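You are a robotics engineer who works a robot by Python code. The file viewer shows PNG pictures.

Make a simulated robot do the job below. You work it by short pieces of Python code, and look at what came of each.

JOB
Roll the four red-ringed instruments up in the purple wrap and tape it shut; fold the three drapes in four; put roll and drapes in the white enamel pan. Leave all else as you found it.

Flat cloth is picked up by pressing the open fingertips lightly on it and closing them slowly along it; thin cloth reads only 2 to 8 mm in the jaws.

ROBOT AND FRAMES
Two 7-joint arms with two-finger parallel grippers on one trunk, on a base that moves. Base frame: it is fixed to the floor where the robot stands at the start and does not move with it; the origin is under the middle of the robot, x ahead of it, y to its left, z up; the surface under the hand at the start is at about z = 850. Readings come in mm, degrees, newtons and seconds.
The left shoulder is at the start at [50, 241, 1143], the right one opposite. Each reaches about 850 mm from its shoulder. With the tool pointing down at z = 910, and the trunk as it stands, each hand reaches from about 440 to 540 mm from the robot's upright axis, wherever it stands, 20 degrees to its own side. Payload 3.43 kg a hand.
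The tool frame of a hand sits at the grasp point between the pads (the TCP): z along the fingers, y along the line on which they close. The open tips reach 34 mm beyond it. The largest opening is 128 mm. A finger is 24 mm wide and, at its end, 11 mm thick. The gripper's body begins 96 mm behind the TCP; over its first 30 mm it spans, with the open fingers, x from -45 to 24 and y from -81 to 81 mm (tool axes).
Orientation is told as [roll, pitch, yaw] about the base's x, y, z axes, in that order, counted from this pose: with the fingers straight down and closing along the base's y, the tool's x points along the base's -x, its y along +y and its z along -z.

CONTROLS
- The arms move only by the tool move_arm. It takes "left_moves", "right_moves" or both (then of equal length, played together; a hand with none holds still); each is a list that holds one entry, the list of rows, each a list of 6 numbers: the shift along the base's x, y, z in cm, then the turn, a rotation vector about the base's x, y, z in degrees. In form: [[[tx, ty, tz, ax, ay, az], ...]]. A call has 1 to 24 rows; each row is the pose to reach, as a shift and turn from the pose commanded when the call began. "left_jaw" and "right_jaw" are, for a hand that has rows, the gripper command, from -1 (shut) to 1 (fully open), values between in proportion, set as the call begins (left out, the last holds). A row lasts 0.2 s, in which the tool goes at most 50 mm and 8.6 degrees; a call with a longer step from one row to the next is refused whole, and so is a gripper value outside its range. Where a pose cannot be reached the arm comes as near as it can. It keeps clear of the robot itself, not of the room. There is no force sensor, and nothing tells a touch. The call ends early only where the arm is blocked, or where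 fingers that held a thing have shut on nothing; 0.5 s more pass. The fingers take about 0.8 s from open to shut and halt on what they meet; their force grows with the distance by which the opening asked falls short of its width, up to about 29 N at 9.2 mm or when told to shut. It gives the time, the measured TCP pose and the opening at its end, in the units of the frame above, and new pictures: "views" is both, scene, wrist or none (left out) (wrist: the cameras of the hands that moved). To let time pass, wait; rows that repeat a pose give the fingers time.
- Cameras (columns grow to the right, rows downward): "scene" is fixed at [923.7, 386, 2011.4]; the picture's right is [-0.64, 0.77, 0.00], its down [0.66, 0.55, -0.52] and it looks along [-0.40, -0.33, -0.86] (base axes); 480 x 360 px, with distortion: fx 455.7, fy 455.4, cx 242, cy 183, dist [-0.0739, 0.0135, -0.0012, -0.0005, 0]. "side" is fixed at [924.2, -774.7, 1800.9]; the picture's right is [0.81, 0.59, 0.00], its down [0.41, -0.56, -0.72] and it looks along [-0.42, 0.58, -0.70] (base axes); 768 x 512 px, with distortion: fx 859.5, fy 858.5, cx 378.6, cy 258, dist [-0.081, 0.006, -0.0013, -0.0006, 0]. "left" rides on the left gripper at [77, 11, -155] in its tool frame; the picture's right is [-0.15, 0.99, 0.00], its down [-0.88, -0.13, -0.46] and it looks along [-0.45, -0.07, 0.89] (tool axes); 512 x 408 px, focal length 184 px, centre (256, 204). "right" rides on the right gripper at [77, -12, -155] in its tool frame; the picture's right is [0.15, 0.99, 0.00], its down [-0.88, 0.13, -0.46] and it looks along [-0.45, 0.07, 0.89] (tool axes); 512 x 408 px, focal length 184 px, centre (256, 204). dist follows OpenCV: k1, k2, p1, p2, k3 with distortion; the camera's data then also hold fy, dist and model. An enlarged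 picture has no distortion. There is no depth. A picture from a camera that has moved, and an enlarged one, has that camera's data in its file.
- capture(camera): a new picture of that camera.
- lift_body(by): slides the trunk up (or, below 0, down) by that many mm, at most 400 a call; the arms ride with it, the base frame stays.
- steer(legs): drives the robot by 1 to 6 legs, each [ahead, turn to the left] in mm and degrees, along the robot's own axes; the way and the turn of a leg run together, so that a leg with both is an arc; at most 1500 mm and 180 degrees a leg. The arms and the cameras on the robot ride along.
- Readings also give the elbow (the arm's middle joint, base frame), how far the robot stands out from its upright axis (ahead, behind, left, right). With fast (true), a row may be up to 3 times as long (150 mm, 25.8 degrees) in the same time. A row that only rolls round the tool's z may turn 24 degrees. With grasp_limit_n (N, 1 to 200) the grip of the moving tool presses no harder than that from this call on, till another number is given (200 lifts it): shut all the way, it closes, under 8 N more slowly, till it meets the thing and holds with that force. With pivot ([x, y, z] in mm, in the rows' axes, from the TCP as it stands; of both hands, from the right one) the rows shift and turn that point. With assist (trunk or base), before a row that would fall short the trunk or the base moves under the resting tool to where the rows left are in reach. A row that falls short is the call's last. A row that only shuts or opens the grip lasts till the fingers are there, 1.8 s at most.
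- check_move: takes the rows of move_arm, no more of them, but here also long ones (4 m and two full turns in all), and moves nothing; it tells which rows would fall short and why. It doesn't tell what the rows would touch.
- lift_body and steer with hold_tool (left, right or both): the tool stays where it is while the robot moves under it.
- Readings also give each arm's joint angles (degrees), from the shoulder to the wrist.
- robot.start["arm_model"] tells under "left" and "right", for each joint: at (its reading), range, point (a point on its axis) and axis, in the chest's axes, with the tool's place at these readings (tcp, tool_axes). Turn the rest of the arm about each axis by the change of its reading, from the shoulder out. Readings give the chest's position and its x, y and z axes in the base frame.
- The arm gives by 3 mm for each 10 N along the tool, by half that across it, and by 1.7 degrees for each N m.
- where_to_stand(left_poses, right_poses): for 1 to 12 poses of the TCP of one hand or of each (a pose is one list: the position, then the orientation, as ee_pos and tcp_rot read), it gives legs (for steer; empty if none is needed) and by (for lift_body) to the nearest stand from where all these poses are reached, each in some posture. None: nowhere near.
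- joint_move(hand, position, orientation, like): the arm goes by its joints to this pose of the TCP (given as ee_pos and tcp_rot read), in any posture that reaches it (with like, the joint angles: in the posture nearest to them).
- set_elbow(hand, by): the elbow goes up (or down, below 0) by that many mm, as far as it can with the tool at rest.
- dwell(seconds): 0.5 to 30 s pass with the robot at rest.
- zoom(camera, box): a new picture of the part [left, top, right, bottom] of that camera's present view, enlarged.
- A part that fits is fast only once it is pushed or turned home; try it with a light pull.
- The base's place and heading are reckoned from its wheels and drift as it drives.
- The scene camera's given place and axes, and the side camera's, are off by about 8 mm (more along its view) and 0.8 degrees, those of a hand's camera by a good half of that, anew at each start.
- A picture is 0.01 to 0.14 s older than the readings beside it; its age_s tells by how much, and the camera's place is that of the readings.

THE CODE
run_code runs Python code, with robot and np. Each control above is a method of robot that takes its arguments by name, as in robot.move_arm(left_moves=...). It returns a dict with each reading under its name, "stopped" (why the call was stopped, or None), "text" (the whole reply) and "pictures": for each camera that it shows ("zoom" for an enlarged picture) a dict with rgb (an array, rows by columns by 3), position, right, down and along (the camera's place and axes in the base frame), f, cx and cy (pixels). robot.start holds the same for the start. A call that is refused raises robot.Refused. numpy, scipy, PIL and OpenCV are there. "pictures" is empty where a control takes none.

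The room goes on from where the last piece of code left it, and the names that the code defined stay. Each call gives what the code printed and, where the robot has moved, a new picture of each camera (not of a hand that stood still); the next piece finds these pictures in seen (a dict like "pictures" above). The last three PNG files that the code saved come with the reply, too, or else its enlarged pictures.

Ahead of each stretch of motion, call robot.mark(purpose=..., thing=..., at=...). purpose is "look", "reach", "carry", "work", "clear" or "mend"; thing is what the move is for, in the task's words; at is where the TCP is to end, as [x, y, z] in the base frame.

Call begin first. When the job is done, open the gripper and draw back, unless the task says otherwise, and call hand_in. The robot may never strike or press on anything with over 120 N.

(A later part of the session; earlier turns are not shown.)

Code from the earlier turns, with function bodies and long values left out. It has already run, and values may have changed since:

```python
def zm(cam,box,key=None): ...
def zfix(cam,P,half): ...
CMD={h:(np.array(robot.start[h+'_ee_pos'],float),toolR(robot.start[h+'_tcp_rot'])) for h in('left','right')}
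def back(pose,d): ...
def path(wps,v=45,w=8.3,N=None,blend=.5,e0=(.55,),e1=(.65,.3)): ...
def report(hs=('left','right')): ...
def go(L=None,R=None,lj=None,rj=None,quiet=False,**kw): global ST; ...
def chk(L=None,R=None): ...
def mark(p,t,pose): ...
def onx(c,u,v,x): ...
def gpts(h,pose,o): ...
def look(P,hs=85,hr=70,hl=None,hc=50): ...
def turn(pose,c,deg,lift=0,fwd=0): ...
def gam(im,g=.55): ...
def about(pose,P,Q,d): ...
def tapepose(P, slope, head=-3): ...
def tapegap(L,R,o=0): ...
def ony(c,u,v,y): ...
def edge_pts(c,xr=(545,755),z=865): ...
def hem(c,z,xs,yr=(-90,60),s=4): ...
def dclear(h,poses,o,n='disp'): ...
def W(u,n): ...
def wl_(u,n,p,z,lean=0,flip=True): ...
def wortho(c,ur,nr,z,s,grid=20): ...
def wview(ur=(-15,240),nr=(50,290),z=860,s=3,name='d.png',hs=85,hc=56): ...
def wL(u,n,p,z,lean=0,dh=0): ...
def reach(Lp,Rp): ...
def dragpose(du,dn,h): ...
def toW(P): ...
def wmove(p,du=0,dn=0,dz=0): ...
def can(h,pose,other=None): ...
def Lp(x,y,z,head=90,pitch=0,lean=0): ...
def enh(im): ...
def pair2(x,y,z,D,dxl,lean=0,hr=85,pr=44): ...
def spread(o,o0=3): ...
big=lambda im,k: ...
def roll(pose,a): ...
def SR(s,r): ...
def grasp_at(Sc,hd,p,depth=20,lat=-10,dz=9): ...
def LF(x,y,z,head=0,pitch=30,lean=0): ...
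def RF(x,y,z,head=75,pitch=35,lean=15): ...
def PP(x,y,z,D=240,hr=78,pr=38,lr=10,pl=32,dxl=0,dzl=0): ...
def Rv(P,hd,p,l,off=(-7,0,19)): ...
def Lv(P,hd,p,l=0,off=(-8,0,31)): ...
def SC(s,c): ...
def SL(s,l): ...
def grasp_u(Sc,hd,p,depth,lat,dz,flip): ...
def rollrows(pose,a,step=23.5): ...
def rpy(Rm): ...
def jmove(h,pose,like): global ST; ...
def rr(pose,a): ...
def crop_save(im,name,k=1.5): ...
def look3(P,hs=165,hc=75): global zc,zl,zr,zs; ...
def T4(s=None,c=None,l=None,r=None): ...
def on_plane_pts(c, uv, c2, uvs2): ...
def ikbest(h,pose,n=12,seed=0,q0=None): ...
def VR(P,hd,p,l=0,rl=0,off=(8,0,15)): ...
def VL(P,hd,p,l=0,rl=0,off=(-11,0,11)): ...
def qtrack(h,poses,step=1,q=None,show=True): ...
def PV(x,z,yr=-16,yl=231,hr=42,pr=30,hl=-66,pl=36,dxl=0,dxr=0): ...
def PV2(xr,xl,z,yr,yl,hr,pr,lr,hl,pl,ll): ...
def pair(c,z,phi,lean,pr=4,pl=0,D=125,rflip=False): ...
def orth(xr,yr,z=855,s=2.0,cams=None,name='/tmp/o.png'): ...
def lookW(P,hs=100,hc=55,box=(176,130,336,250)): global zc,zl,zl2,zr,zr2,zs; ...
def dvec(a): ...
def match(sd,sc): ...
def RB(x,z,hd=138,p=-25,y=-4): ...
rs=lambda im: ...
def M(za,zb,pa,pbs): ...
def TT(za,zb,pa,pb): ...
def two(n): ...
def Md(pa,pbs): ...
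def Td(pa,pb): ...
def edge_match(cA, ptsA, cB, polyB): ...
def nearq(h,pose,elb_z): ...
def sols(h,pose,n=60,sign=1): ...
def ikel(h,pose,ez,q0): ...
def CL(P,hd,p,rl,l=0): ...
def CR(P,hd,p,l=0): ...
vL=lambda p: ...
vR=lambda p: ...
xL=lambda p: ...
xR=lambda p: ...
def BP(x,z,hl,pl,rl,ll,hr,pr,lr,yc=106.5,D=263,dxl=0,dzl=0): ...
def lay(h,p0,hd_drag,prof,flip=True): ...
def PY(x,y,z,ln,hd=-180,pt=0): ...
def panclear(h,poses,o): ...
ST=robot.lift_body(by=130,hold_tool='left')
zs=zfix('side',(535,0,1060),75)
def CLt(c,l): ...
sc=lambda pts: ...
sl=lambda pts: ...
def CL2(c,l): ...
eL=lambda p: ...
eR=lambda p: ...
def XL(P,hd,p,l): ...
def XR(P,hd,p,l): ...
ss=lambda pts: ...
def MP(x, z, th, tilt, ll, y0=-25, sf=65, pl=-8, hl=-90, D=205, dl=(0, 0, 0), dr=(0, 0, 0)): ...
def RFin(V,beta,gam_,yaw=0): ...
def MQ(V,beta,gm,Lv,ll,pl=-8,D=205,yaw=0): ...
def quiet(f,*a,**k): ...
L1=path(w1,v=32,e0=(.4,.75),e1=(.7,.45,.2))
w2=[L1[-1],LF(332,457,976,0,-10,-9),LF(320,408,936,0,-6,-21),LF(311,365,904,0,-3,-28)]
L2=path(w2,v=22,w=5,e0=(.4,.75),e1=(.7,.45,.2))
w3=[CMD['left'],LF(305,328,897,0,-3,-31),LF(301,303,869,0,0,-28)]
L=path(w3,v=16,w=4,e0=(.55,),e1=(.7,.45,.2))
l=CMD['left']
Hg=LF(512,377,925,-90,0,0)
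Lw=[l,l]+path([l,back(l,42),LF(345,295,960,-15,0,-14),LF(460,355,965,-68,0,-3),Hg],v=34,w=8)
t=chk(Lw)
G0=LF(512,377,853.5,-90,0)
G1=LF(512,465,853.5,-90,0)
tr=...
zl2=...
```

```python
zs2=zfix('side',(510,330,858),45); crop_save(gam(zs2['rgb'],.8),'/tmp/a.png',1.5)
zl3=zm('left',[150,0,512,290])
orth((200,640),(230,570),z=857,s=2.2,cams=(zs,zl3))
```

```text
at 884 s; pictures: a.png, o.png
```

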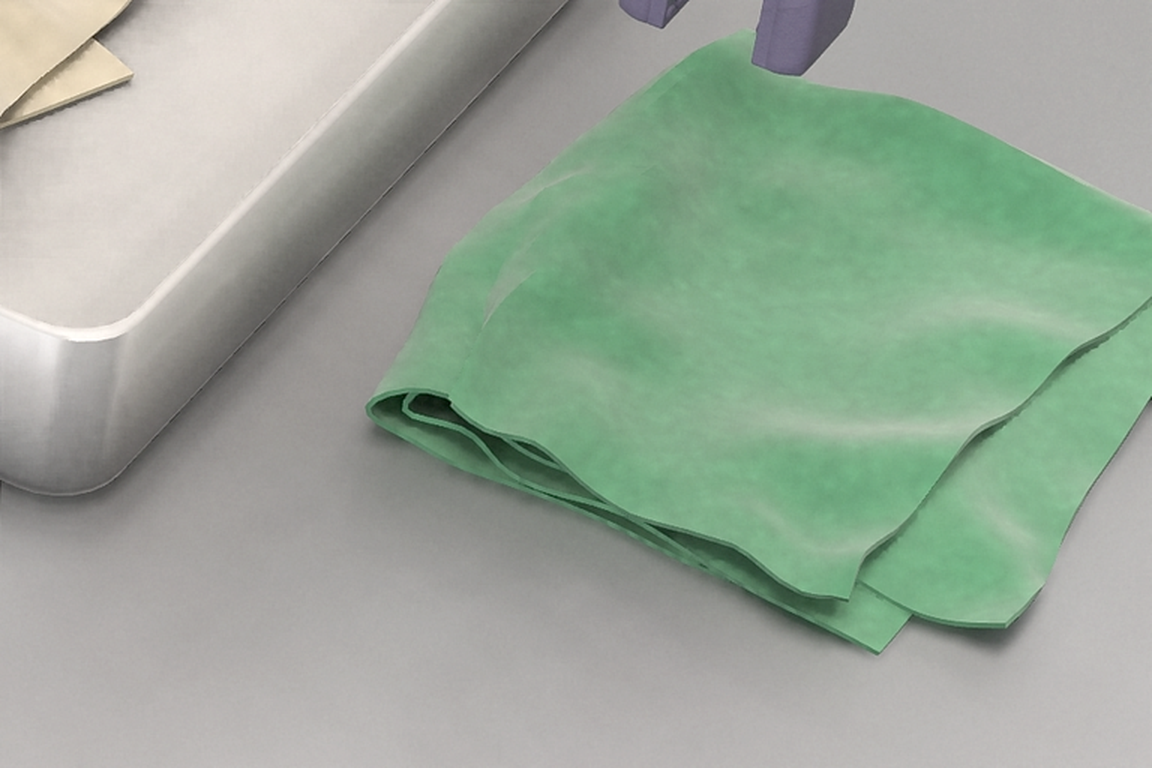

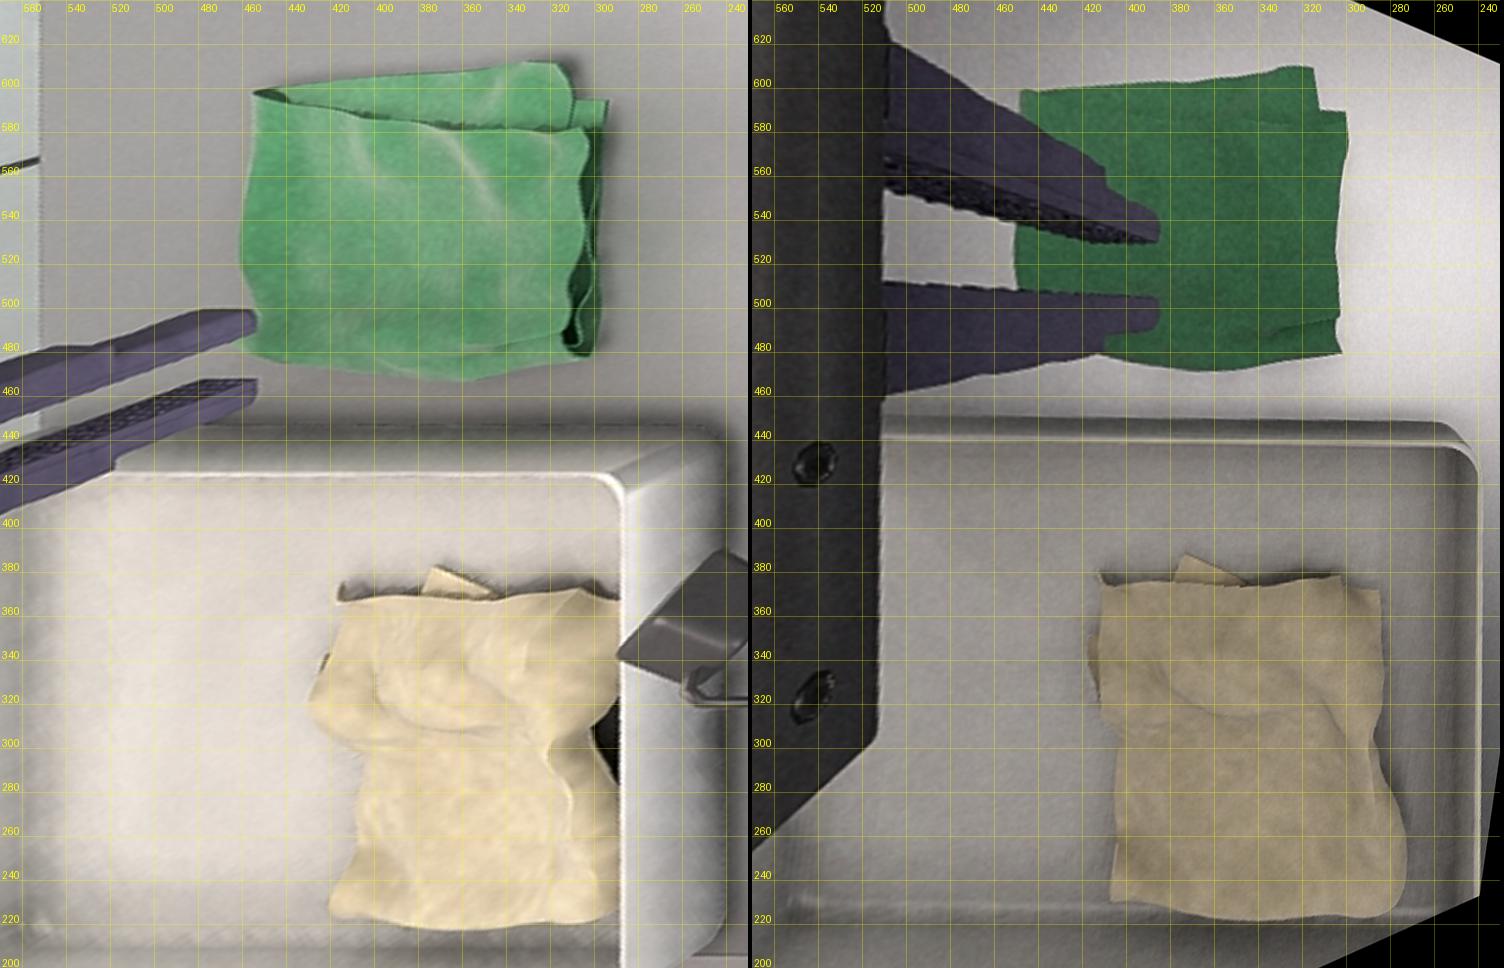

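```python
G0=LF(511,374,853.7,-90,0); G1=LF(511,464,853.5,-90,0)
L=path([CMD['left'],LF(511,374,880,-90,0),G0],v=22,e1=(.6,.35,.15))
L2=path([G0,G1],v=18,e0=(.4,.75),e1=(.65,.3))
t=chk(L+L2); panclear('left',L+L2,48)
if 'every row' in t:
    mark('reach','green drape',G0)
    go(L,lj=48)
    mark('carry','green drape',G1)
    go(L2)
    look3((520,465,860),90,60)
    zl2=zm('left',[130,60,380,260]); crop_save(gam(zl2['rgb'],.8),'/tmp/c.png',2)
```

```text
chk 13 every row is in reach
pan walls {'fing': (29.0, 3), 'body': (81.5, 10), 'cam': (126.3, 12), 'wrist': (138.2, 12)} lowest finger z 853.5
t 885.5 rows 6 chest z 1229.9
  left tip [510.7 374.1 853.8] err [-0.3  0.1  0.1] 0.2 open 48.1 q [91, 54, -112, 81, -86, 70, -64]
t 887.3 rows 7 chest z 1229.8
  left tip [510.1 464.  854. ] err [-0.9  0.1  0.5] 0.1 open 48.1 q [89, 59, -110, 70, -83, 71, -80]
at 887 s; pictures: scene, left, side, a.png, b.png, c.png
```

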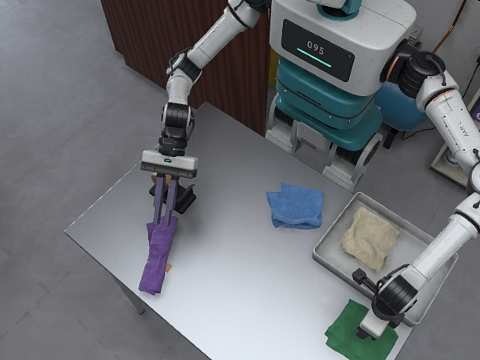

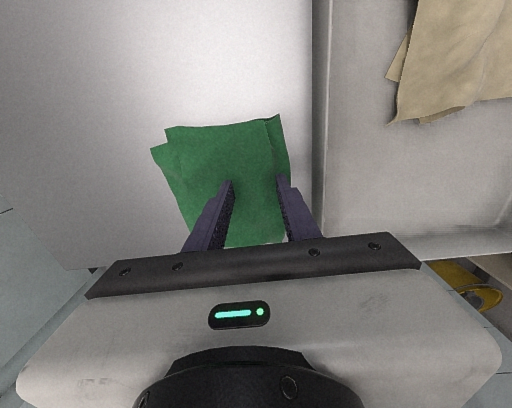

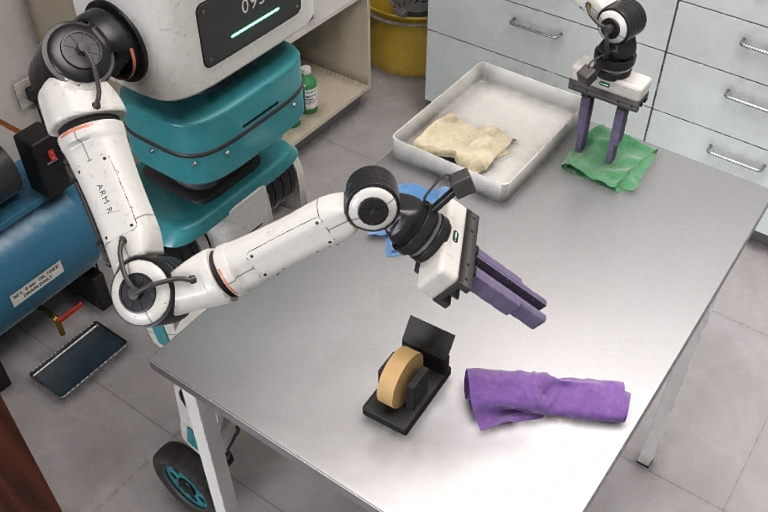

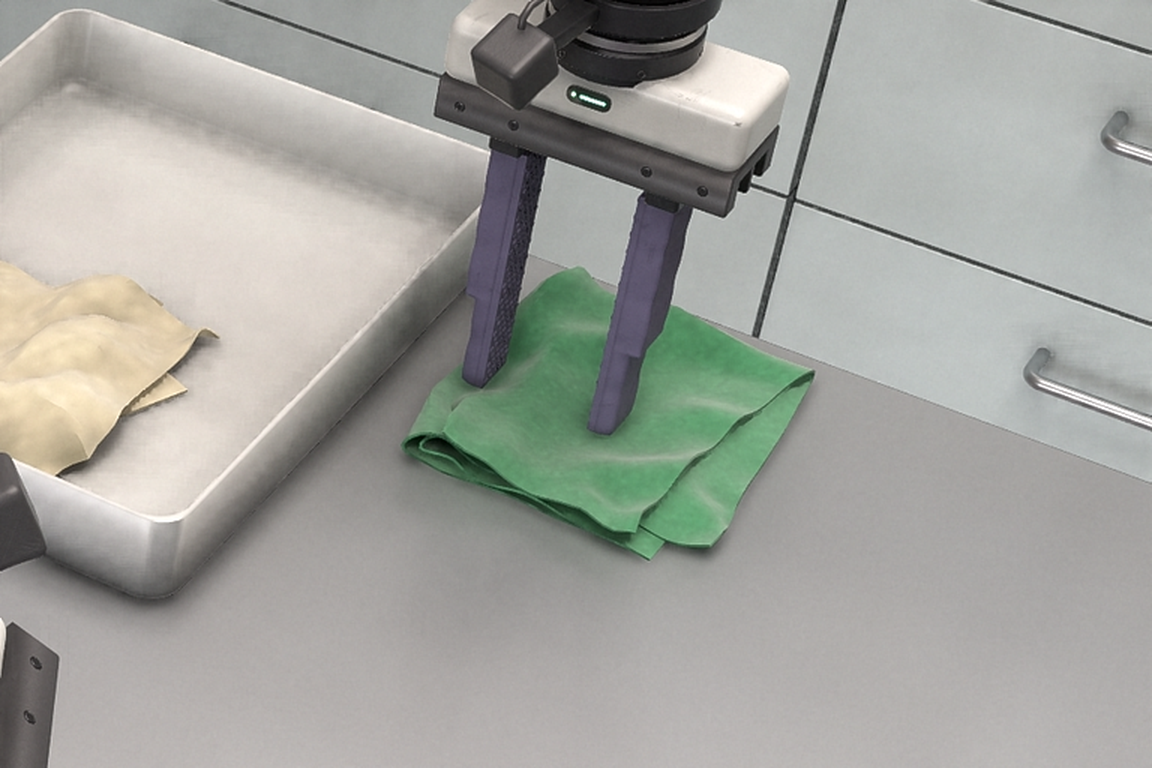

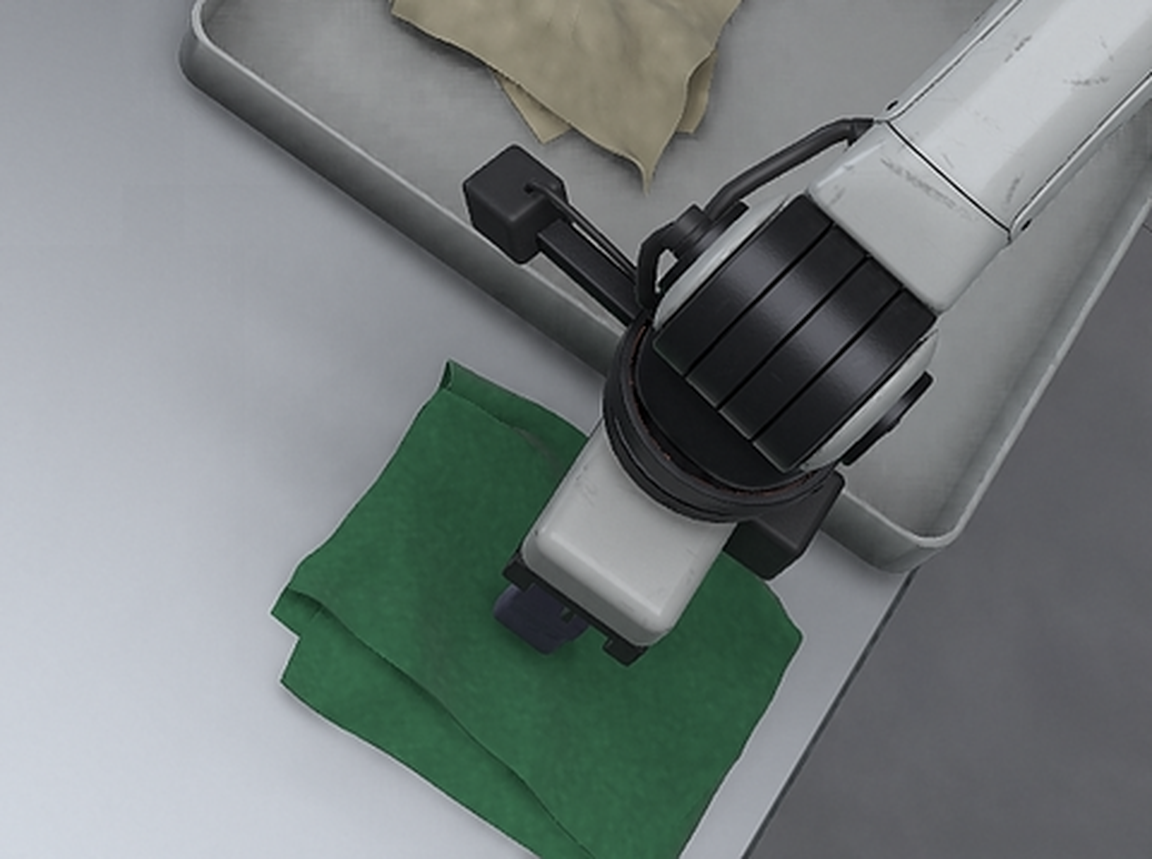

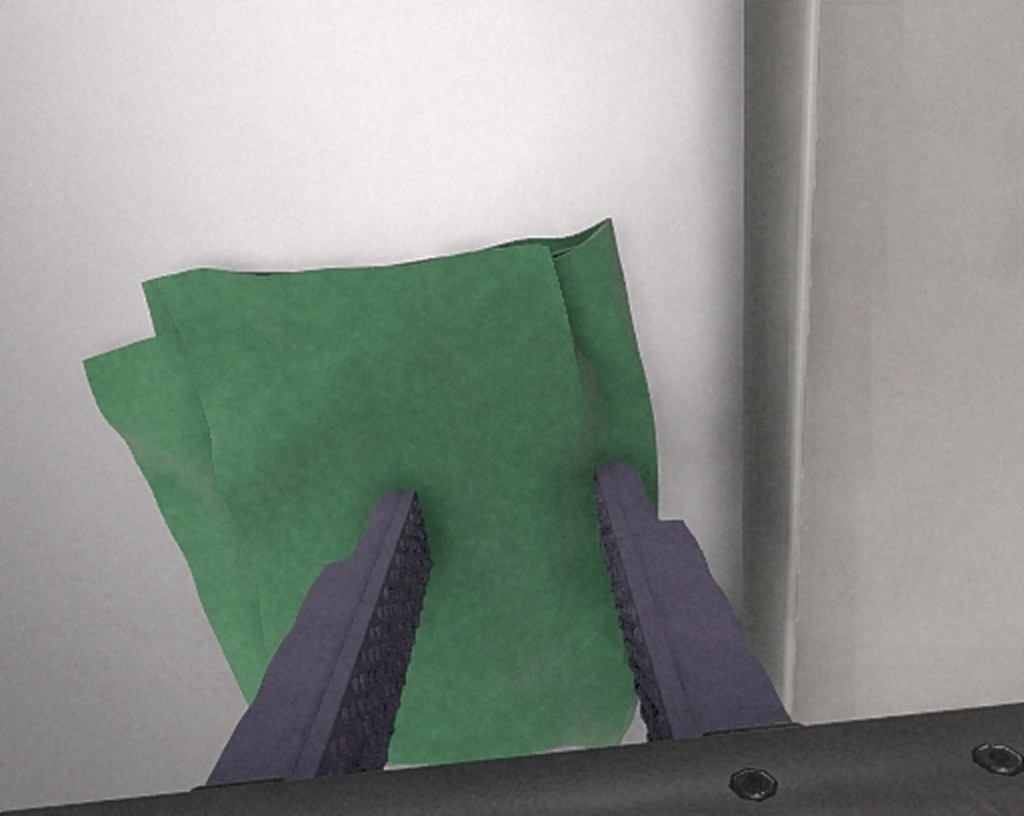

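```python
G2=LF(511,464,852.2,-90,0)
mark('reach','green drape',G2)
go([G2],lj=0,grasp_limit_n=7.5)
if ST['left_opening']>16: robot.dwell(seconds=1.5)
look3((520,465,860),70,50); report(['left'])
zl2=zm('left',[150,80,360,248]); crop_save(gam(zl2['rgb'],.8),'/tmp/c.png',2)
```

```text
t 888.9 rows 1 chest z 1230.7
  left tip [511.4 464.  853.6] err [ 0.3 -0.1  1.4] 0.2 open 31.1 q [90, 58, -112, 70, -82, 70, -80]
  left tip [511.4 464.  853.6] err [ 0.3 -0.1  1.4] 0.2 open 31.1 q [90, 58, -112, 70, -82, 70, -80]
at 891 s; pictures: scene, left, side, a.png, b.png, c.png
```

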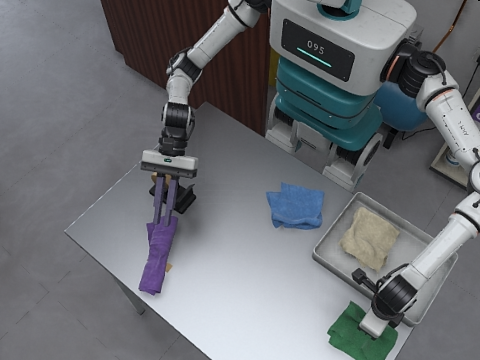

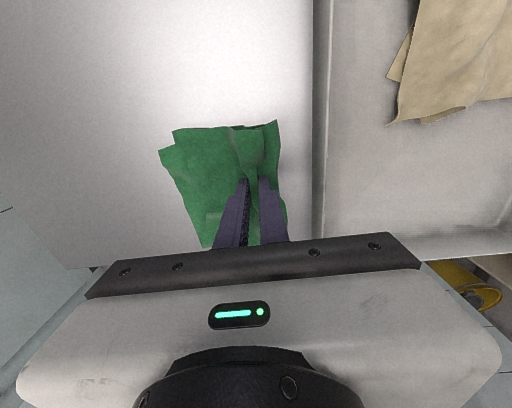

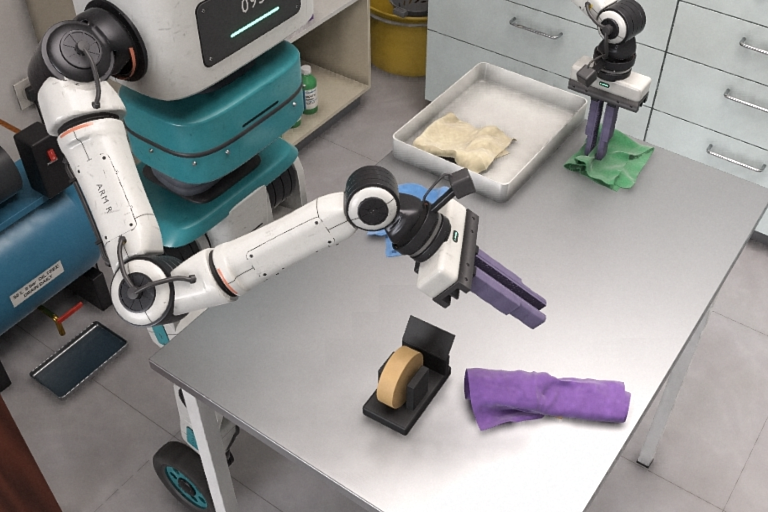

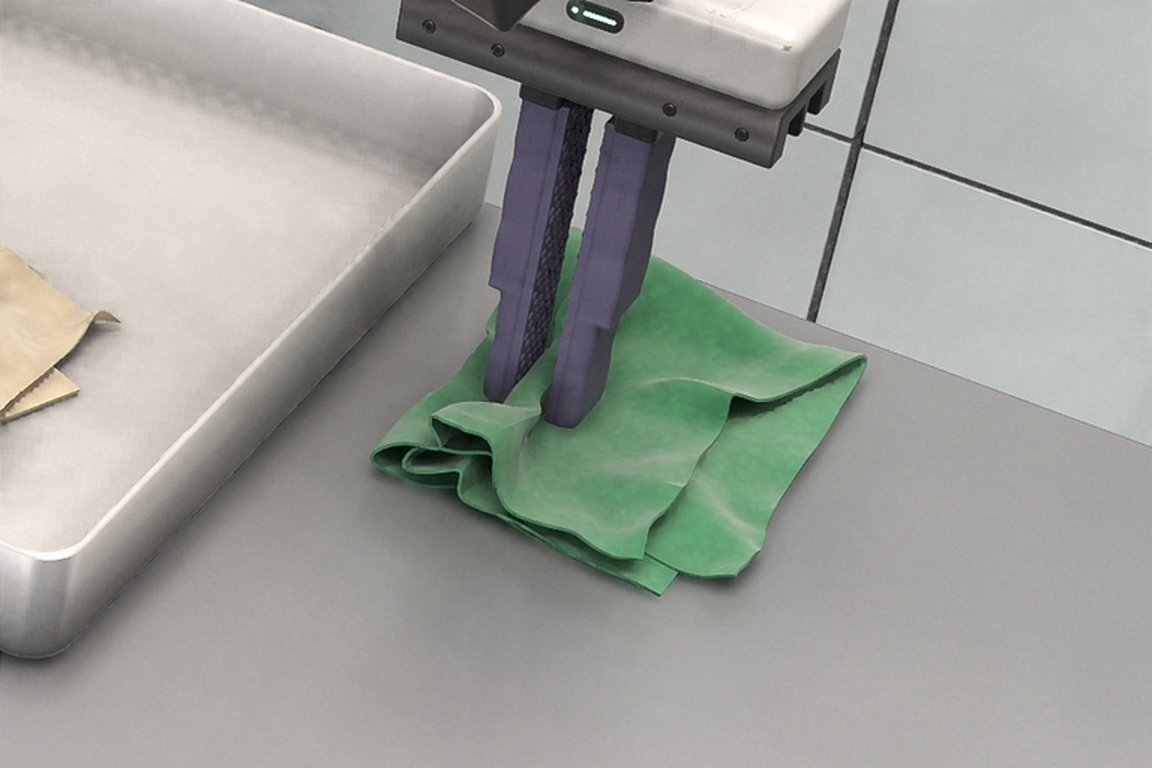

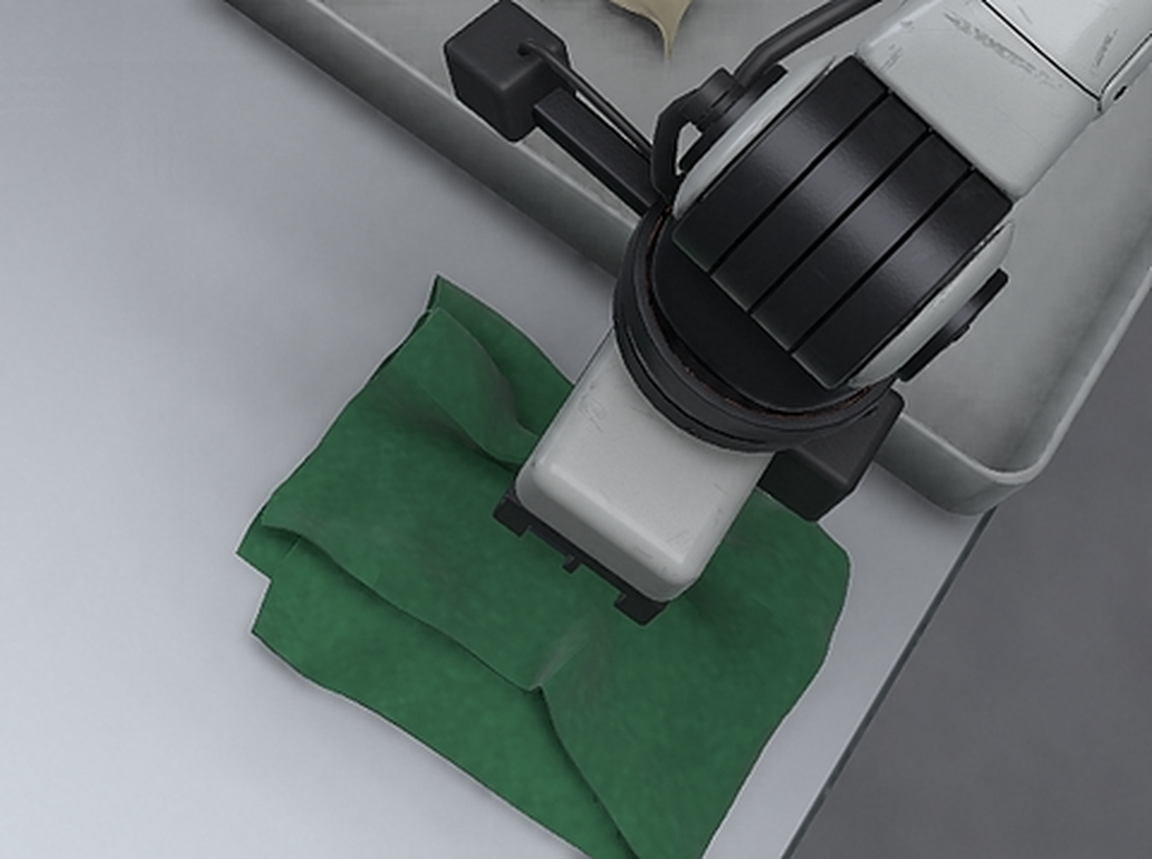

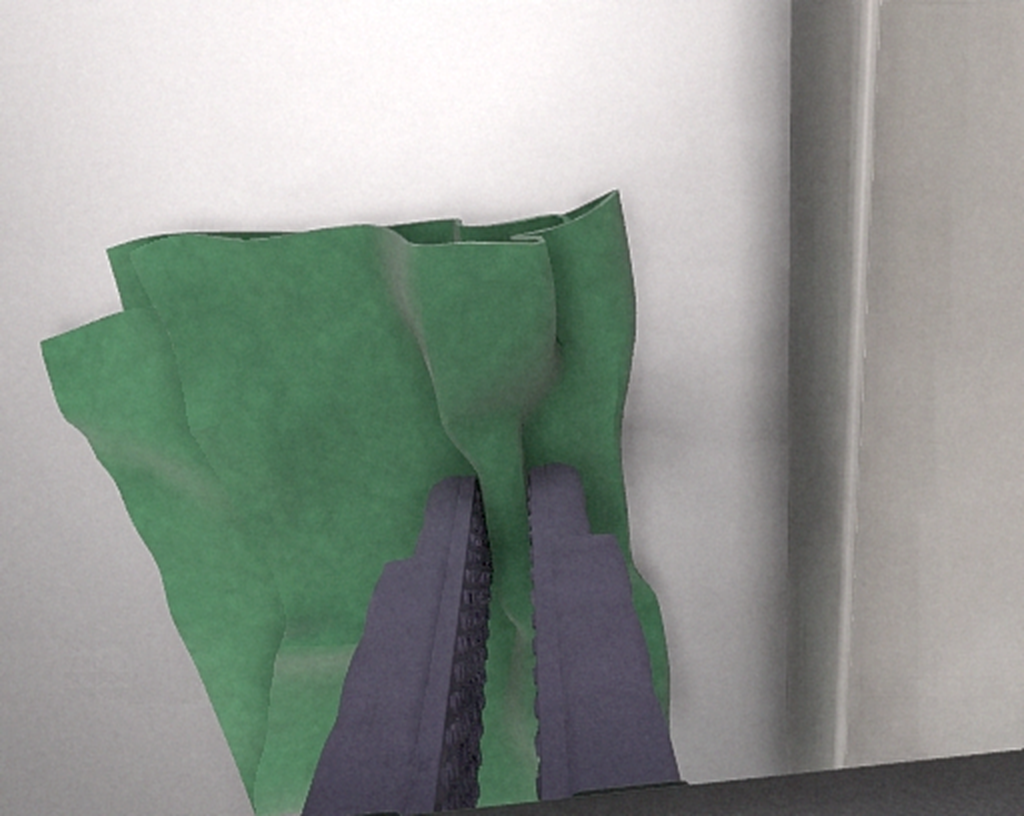

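```python
T=LF(492,465,922,-90,0,8)
L=path([CMD['left'],LF(509,464,885,-90,0,3),T],v=18,e0=(.3,.7),e1=(.7,.45,.2))
t=chk(L)
if 'every row' in t:
    mark('carry','green drape',LF(262,468,857,-90,0,0))
    go(L,lj=0,grasp_limit_n=15)
    look3((495,465,895),70,50)
    zl2=zm('left',[150,80,360,248]); crop_save(gam(zl2['rgb'],.8),'/tmp/c.png',2)
```

```text
chk 7 every row is in reach
t 892.5 rows 7 chest z 1230.7
  left tip [492.3 465.  922.1] err [0.4 0.  0.1] 0.1 open 10.7 q [97, 57, -110, 67, -80, 87, -82]
at 893 s; pictures: scene, left, side, a.png, b.png, c.png
```

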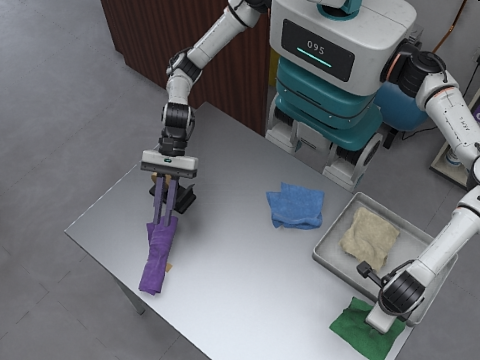

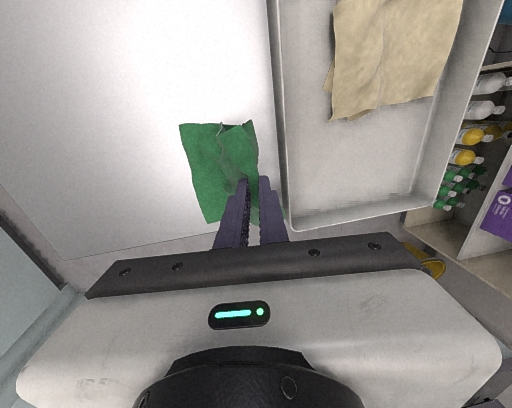

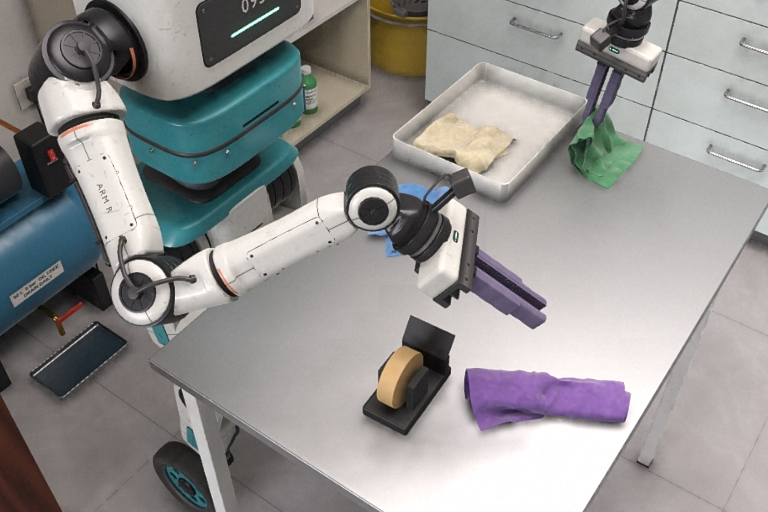

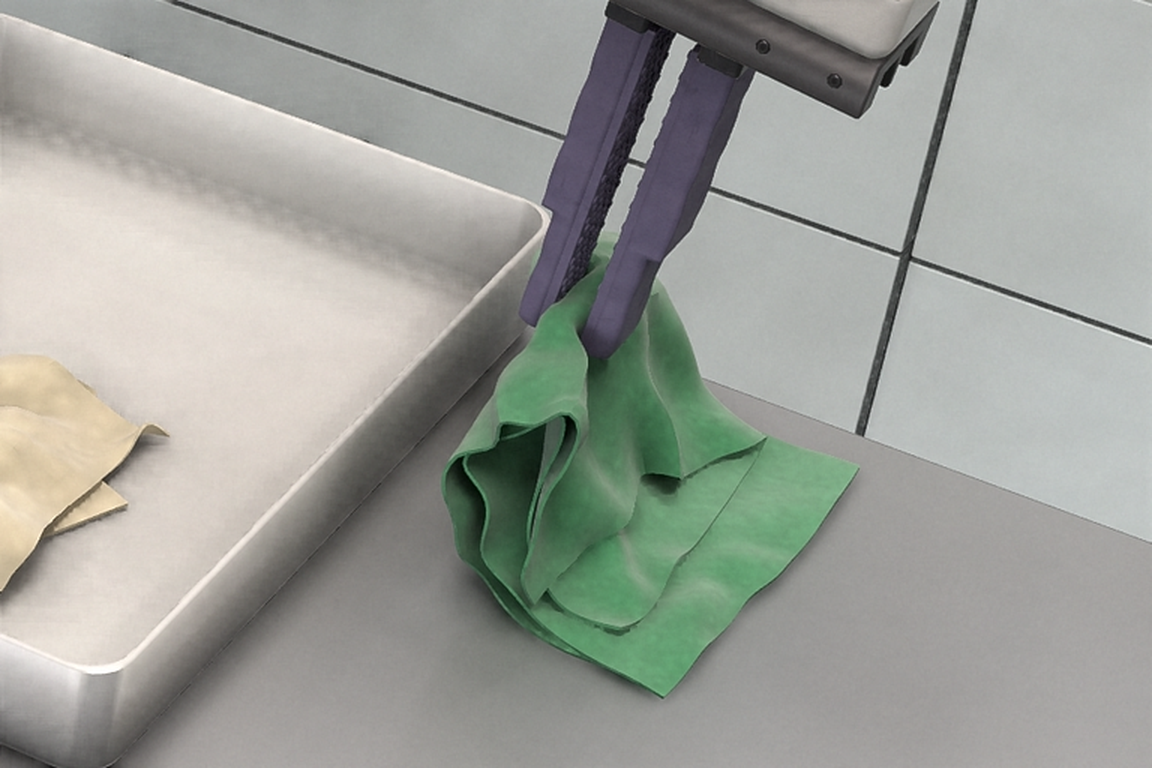

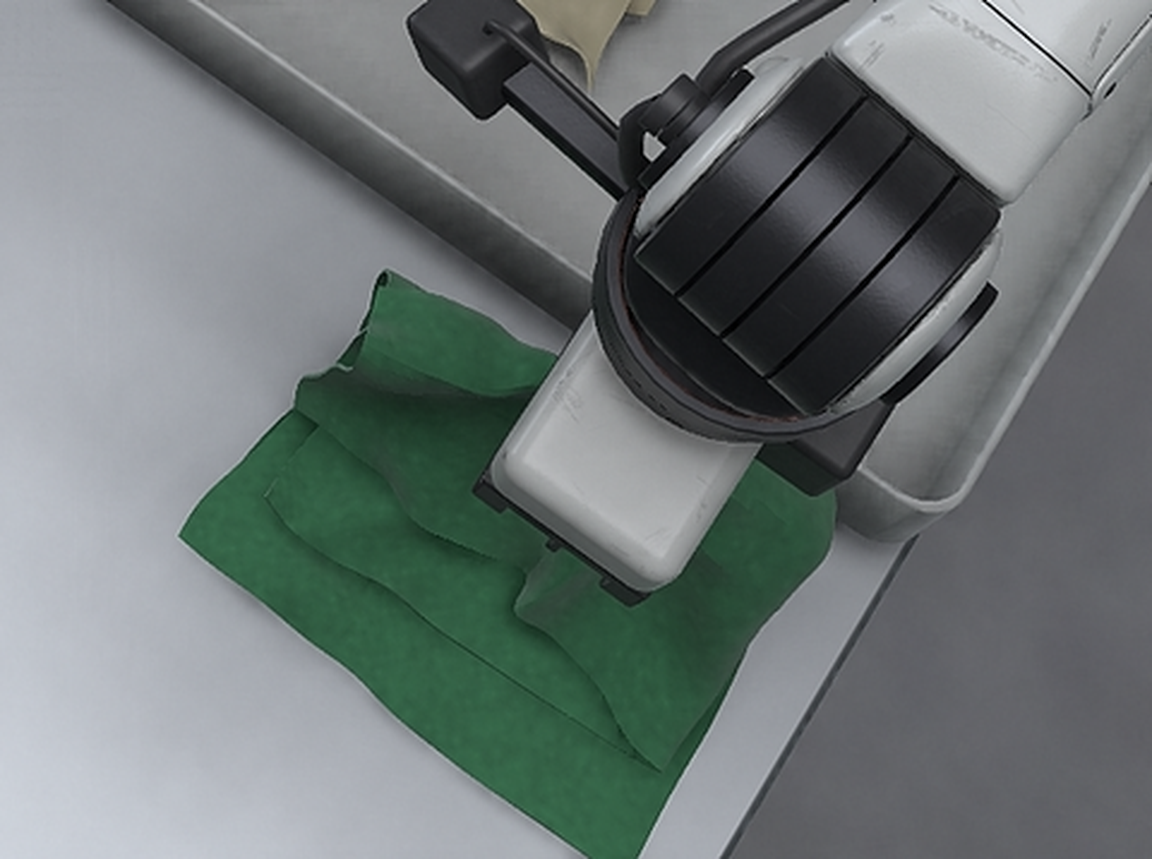

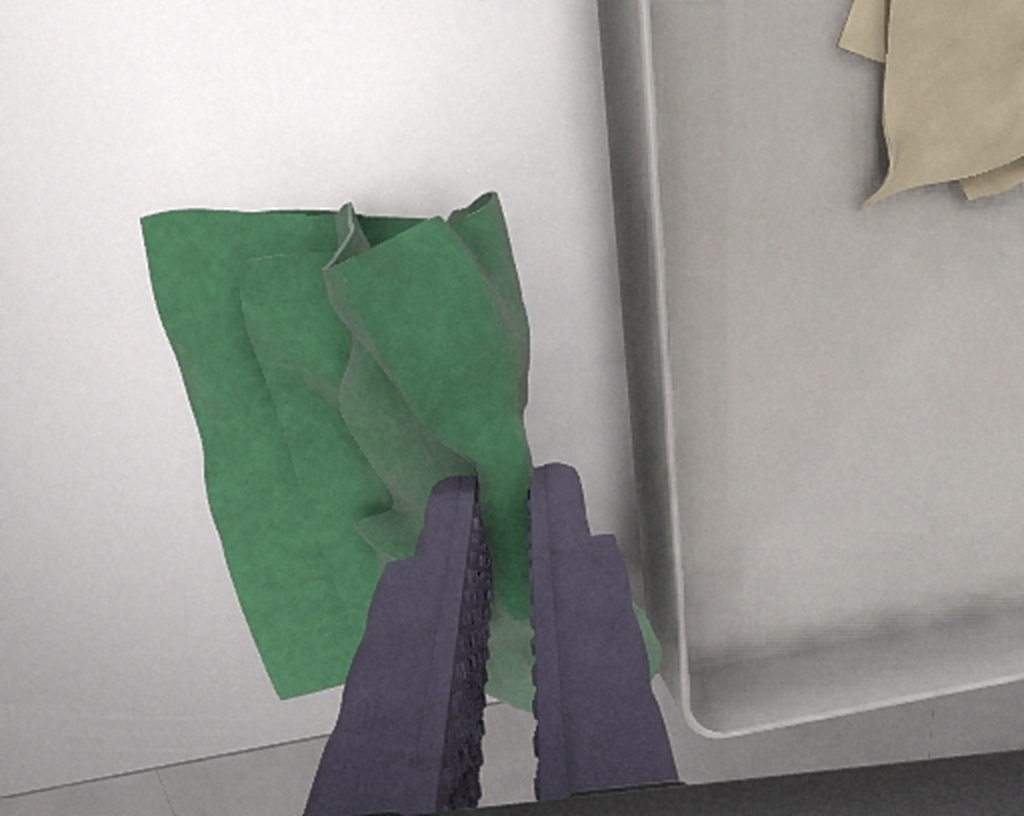

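```python
wps=[CMD['left'],LF(462,466,942,-90,0,5),LF(390,467,942,-90,0,0),LF(320,467,945,-90,0,0),LF(282,467,948,-90,0,4)]
L=path(wps,v=22,w=5,e0=(.4,.75),e1=(.7,.45,.2))
t=chk(L); qtrack('left',L,100); panclear('left',L,11)
if 'every row' in t:
    go(L)
    look3((330,467,890),75,55)
    zl2=zm('left',[130,70,360,254]); crop_save(gam(zl2['rgb'],.8),'/tmp/c.png',2)
```

```text
chk 13 every row is in reach
   [98, 59, -110, 70, -80, 87, -80] 0.3 0.0 [226.0, 497.0, 1247.0]
   [107, 101, -107, 120, -92, 95, -70] 0.0 0.0 [12.0, 549.0, 1211.0]
pan walls {'fing': (37.2, 1), 'body': (159.8, 0), 'cam': (198.9, 0), 'wrist': (213.7, 0)} lowest finger z 924.3
t 895.7 rows 13 chest z 1230.5
  left tip [281.2 467.3 947.7] err [-0.8  0.4 -0.3] 0.1 open 10.7 q [109, 102, -109, 120, -92, 95, -70]
at 896 s; pictures: scene, left, side, a.png, b.png, c.png
```

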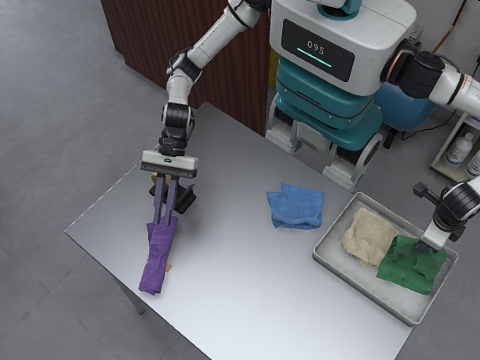

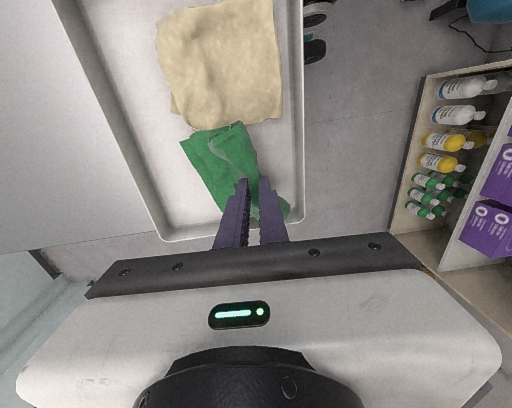

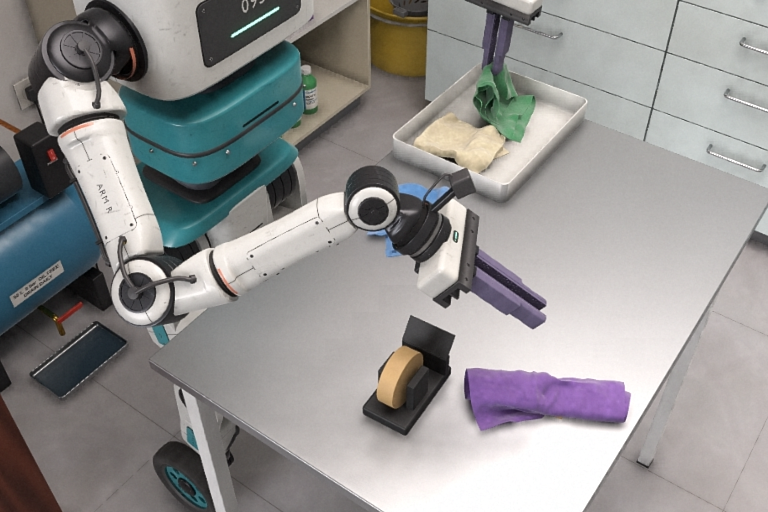

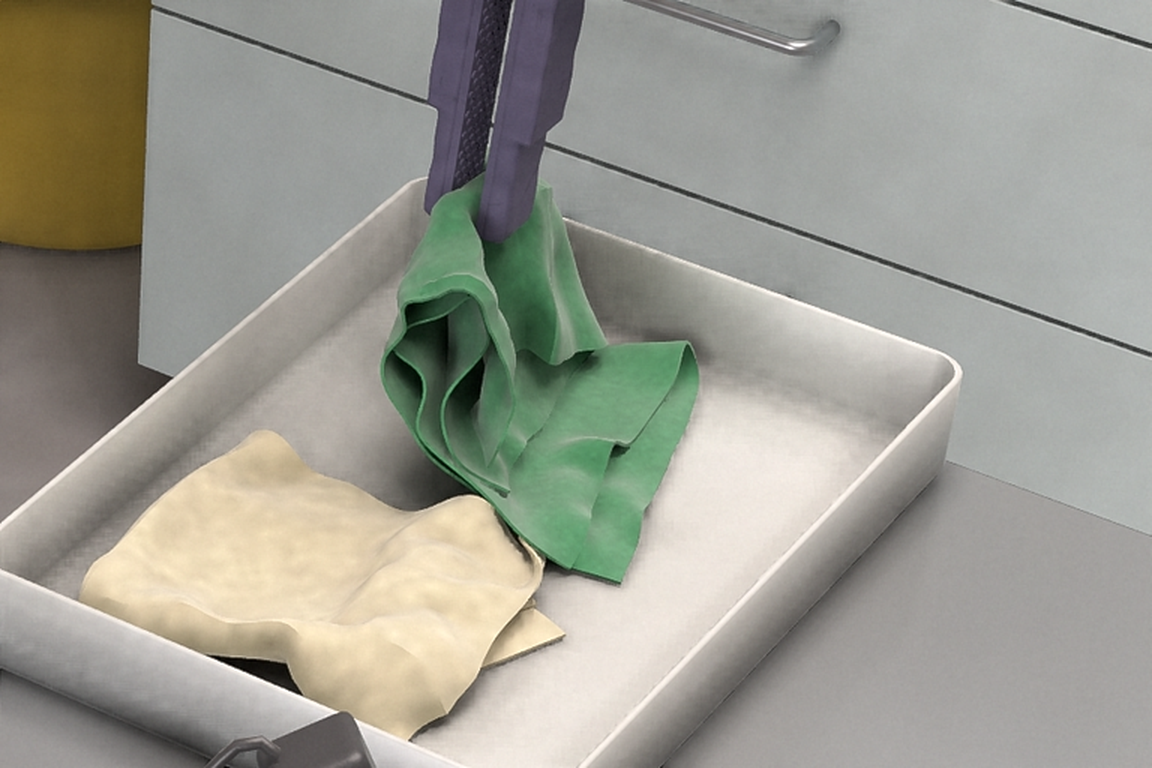

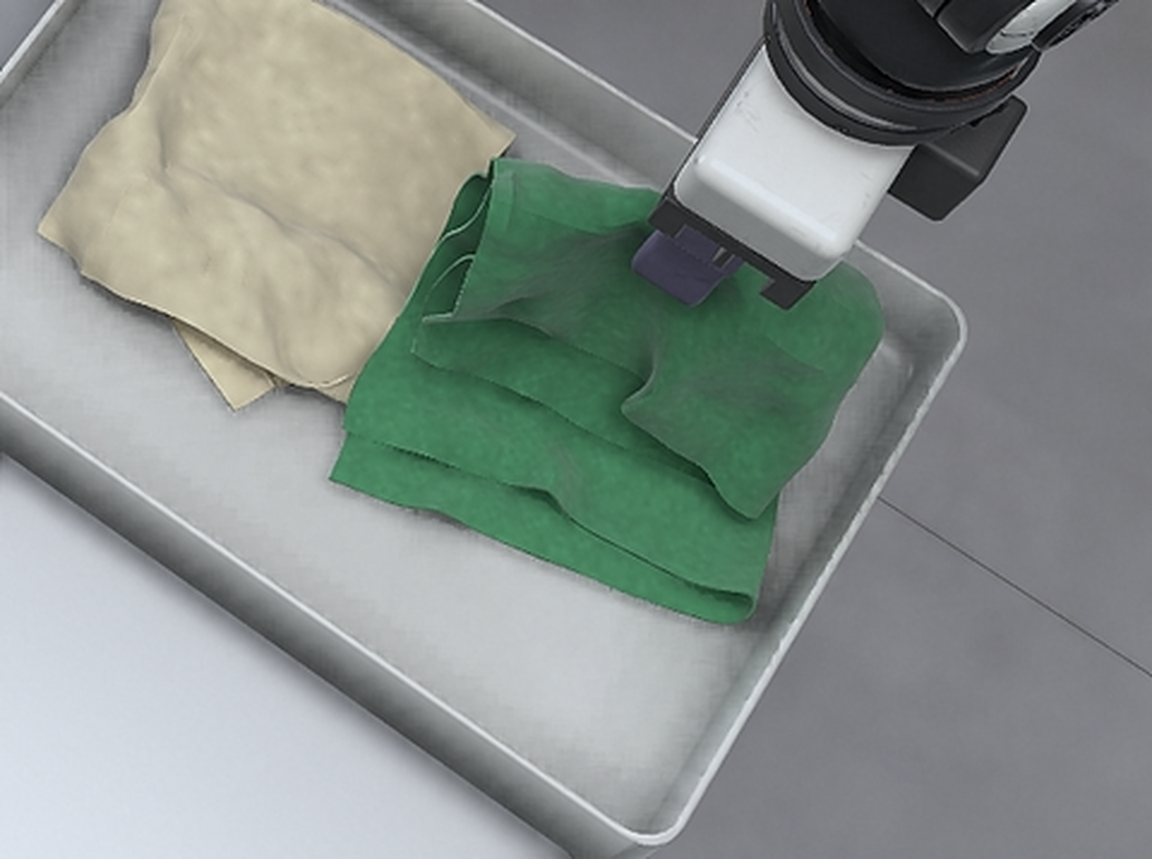

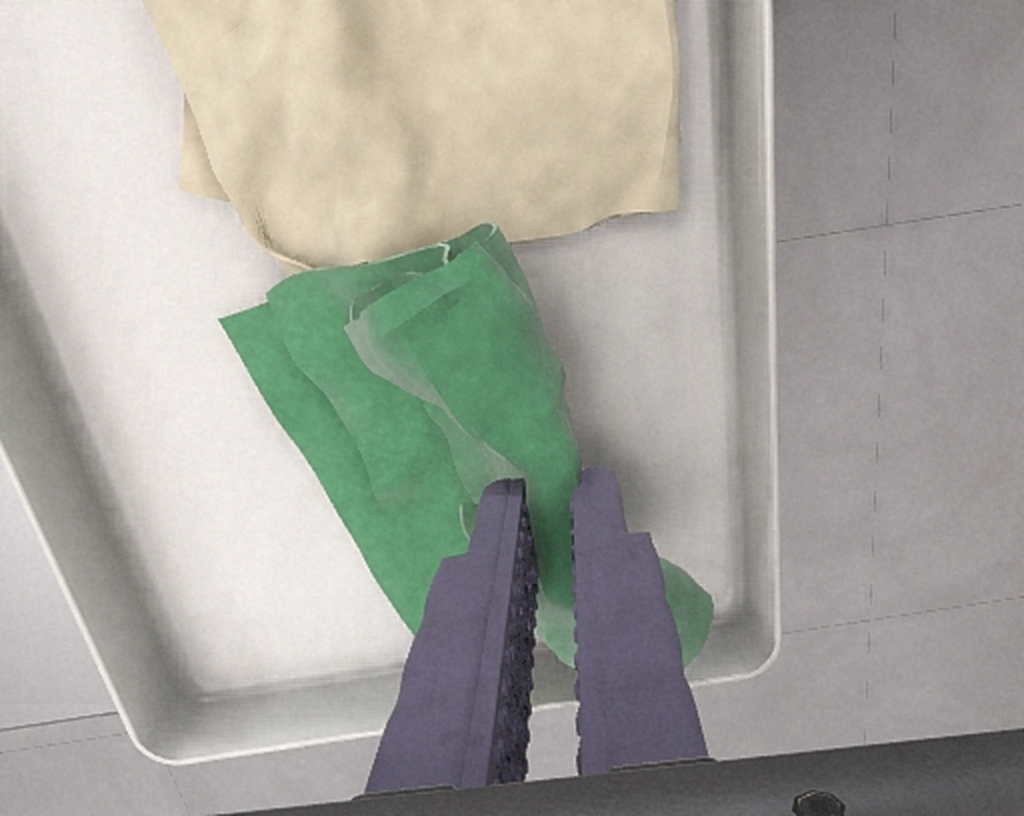

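```python
orth((210,450),(360,560),z=857,s=3.4)
print('B1-',T4(s=(622,582),c=(330,480))); print('B2-',T4(s=(573,570),c=(344,428))); print('T2-',T4(s=(507,495),c=(413,353))); print('T1-',T4(s=(490,465),c=(424,320)))
print('B+',T4(s=(692,342),c=(752,597))); print('T+',T4(s=(606,347),c=(757,520))); print('spine-',T4(s=(385,352),c=(493,160)))
```

```text
B1- (array([383.6, 413.5, 856.5]), array([0.1, 0.1]))
B2- (array([365.5, 407.8, 858.2]), array([0.9, 0.9]))
T2- (array([333.7, 412.5, 875.1]), array([0.4, 0.4]))
T1- (array([327.1, 409.2, 887.6]), array([0.5, 0.5]))
B+ (array([338.2, 545.8, 871.8]), array([0.8, 0.8]))
T+ (array([307.4, 536. , 862.8]), array([0.5, 0.5]))
spine- (array([283.7, 398.2, 927.2]), array([2.8, 2.8]))
at 896 s; pictures: o.png
```

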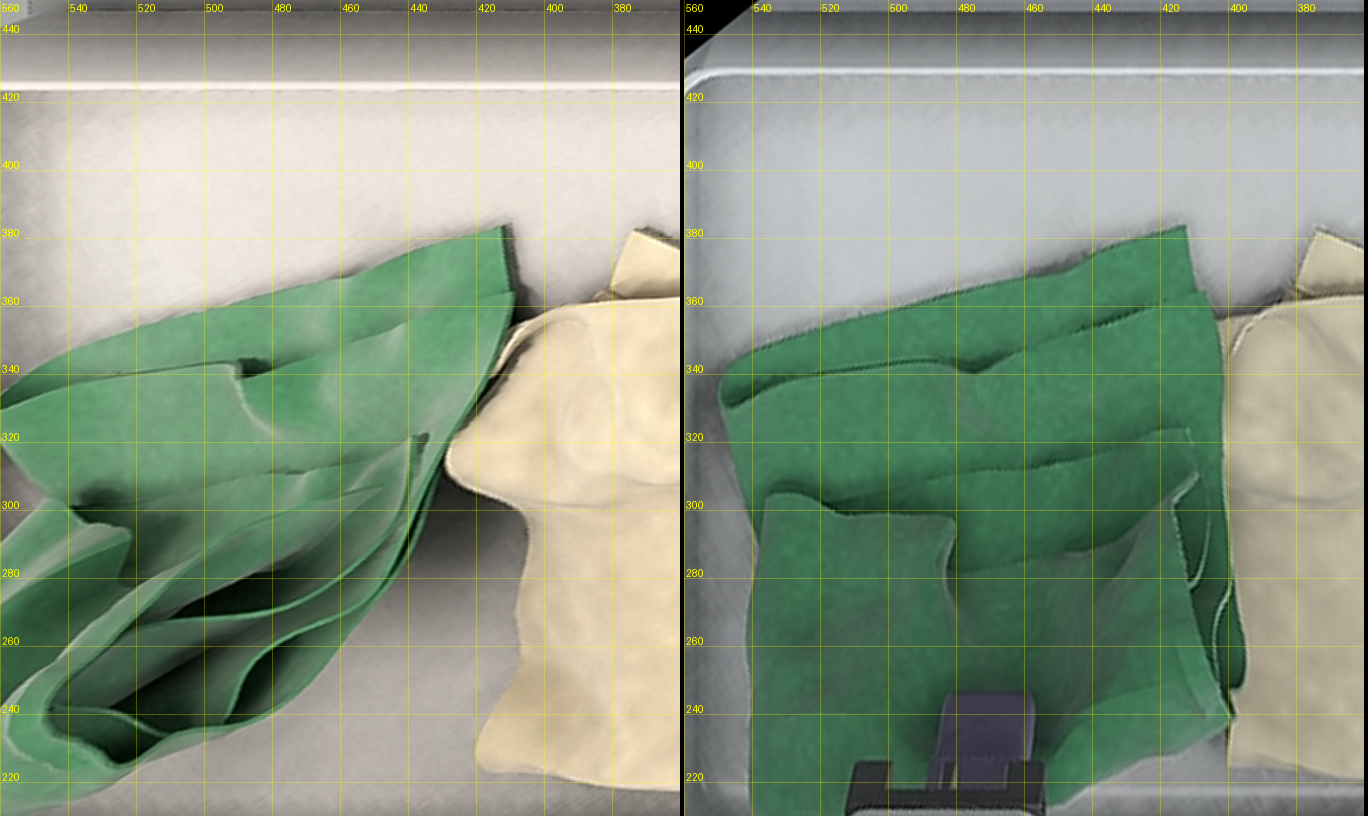

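```python
A=path([CMD['left'],LF(326,467,950,-90,0,8)],v=16,e0=(.5,),e1=(.6,.3))
B=path([A[-1],LF(314,467,912,-90,0,12),LF(296,467,882,-90,0,12),LF(285,467,866,-90,0,8)],v=15,w=4,e0=(.5,),e1=(.7,.45,.2))
t=chk(A+B); panclear('left',A+B,11)
if 'every row' in t:
    mark('mend','green drape',B[-1])
    go(A+B)
    look3((310,467,870),70,50)
    zl2=zm('left',[130,70,360,254]); crop_save(gam(zl2['rgb'],.8),'/tmp/c.png',2)
```

```text
chk 14 every row is in reach
pan walls {'fing': (49.4, 13), 'body': (94.9, 11), 'cam': (147.9, 13), 'wrist': (151.8, 13)} lowest finger z 863.7
t 898.9 rows 14 chest z 1230.5
  left tip [285.3 466.9 867. ] err [ 0.2 -0.2  1. ] 0.2 open 10.7 q [97, 94, -115, 114, -95, 81, -69]
at 899 s; pictures: scene, left, side, a.png, b.png, c.png
```

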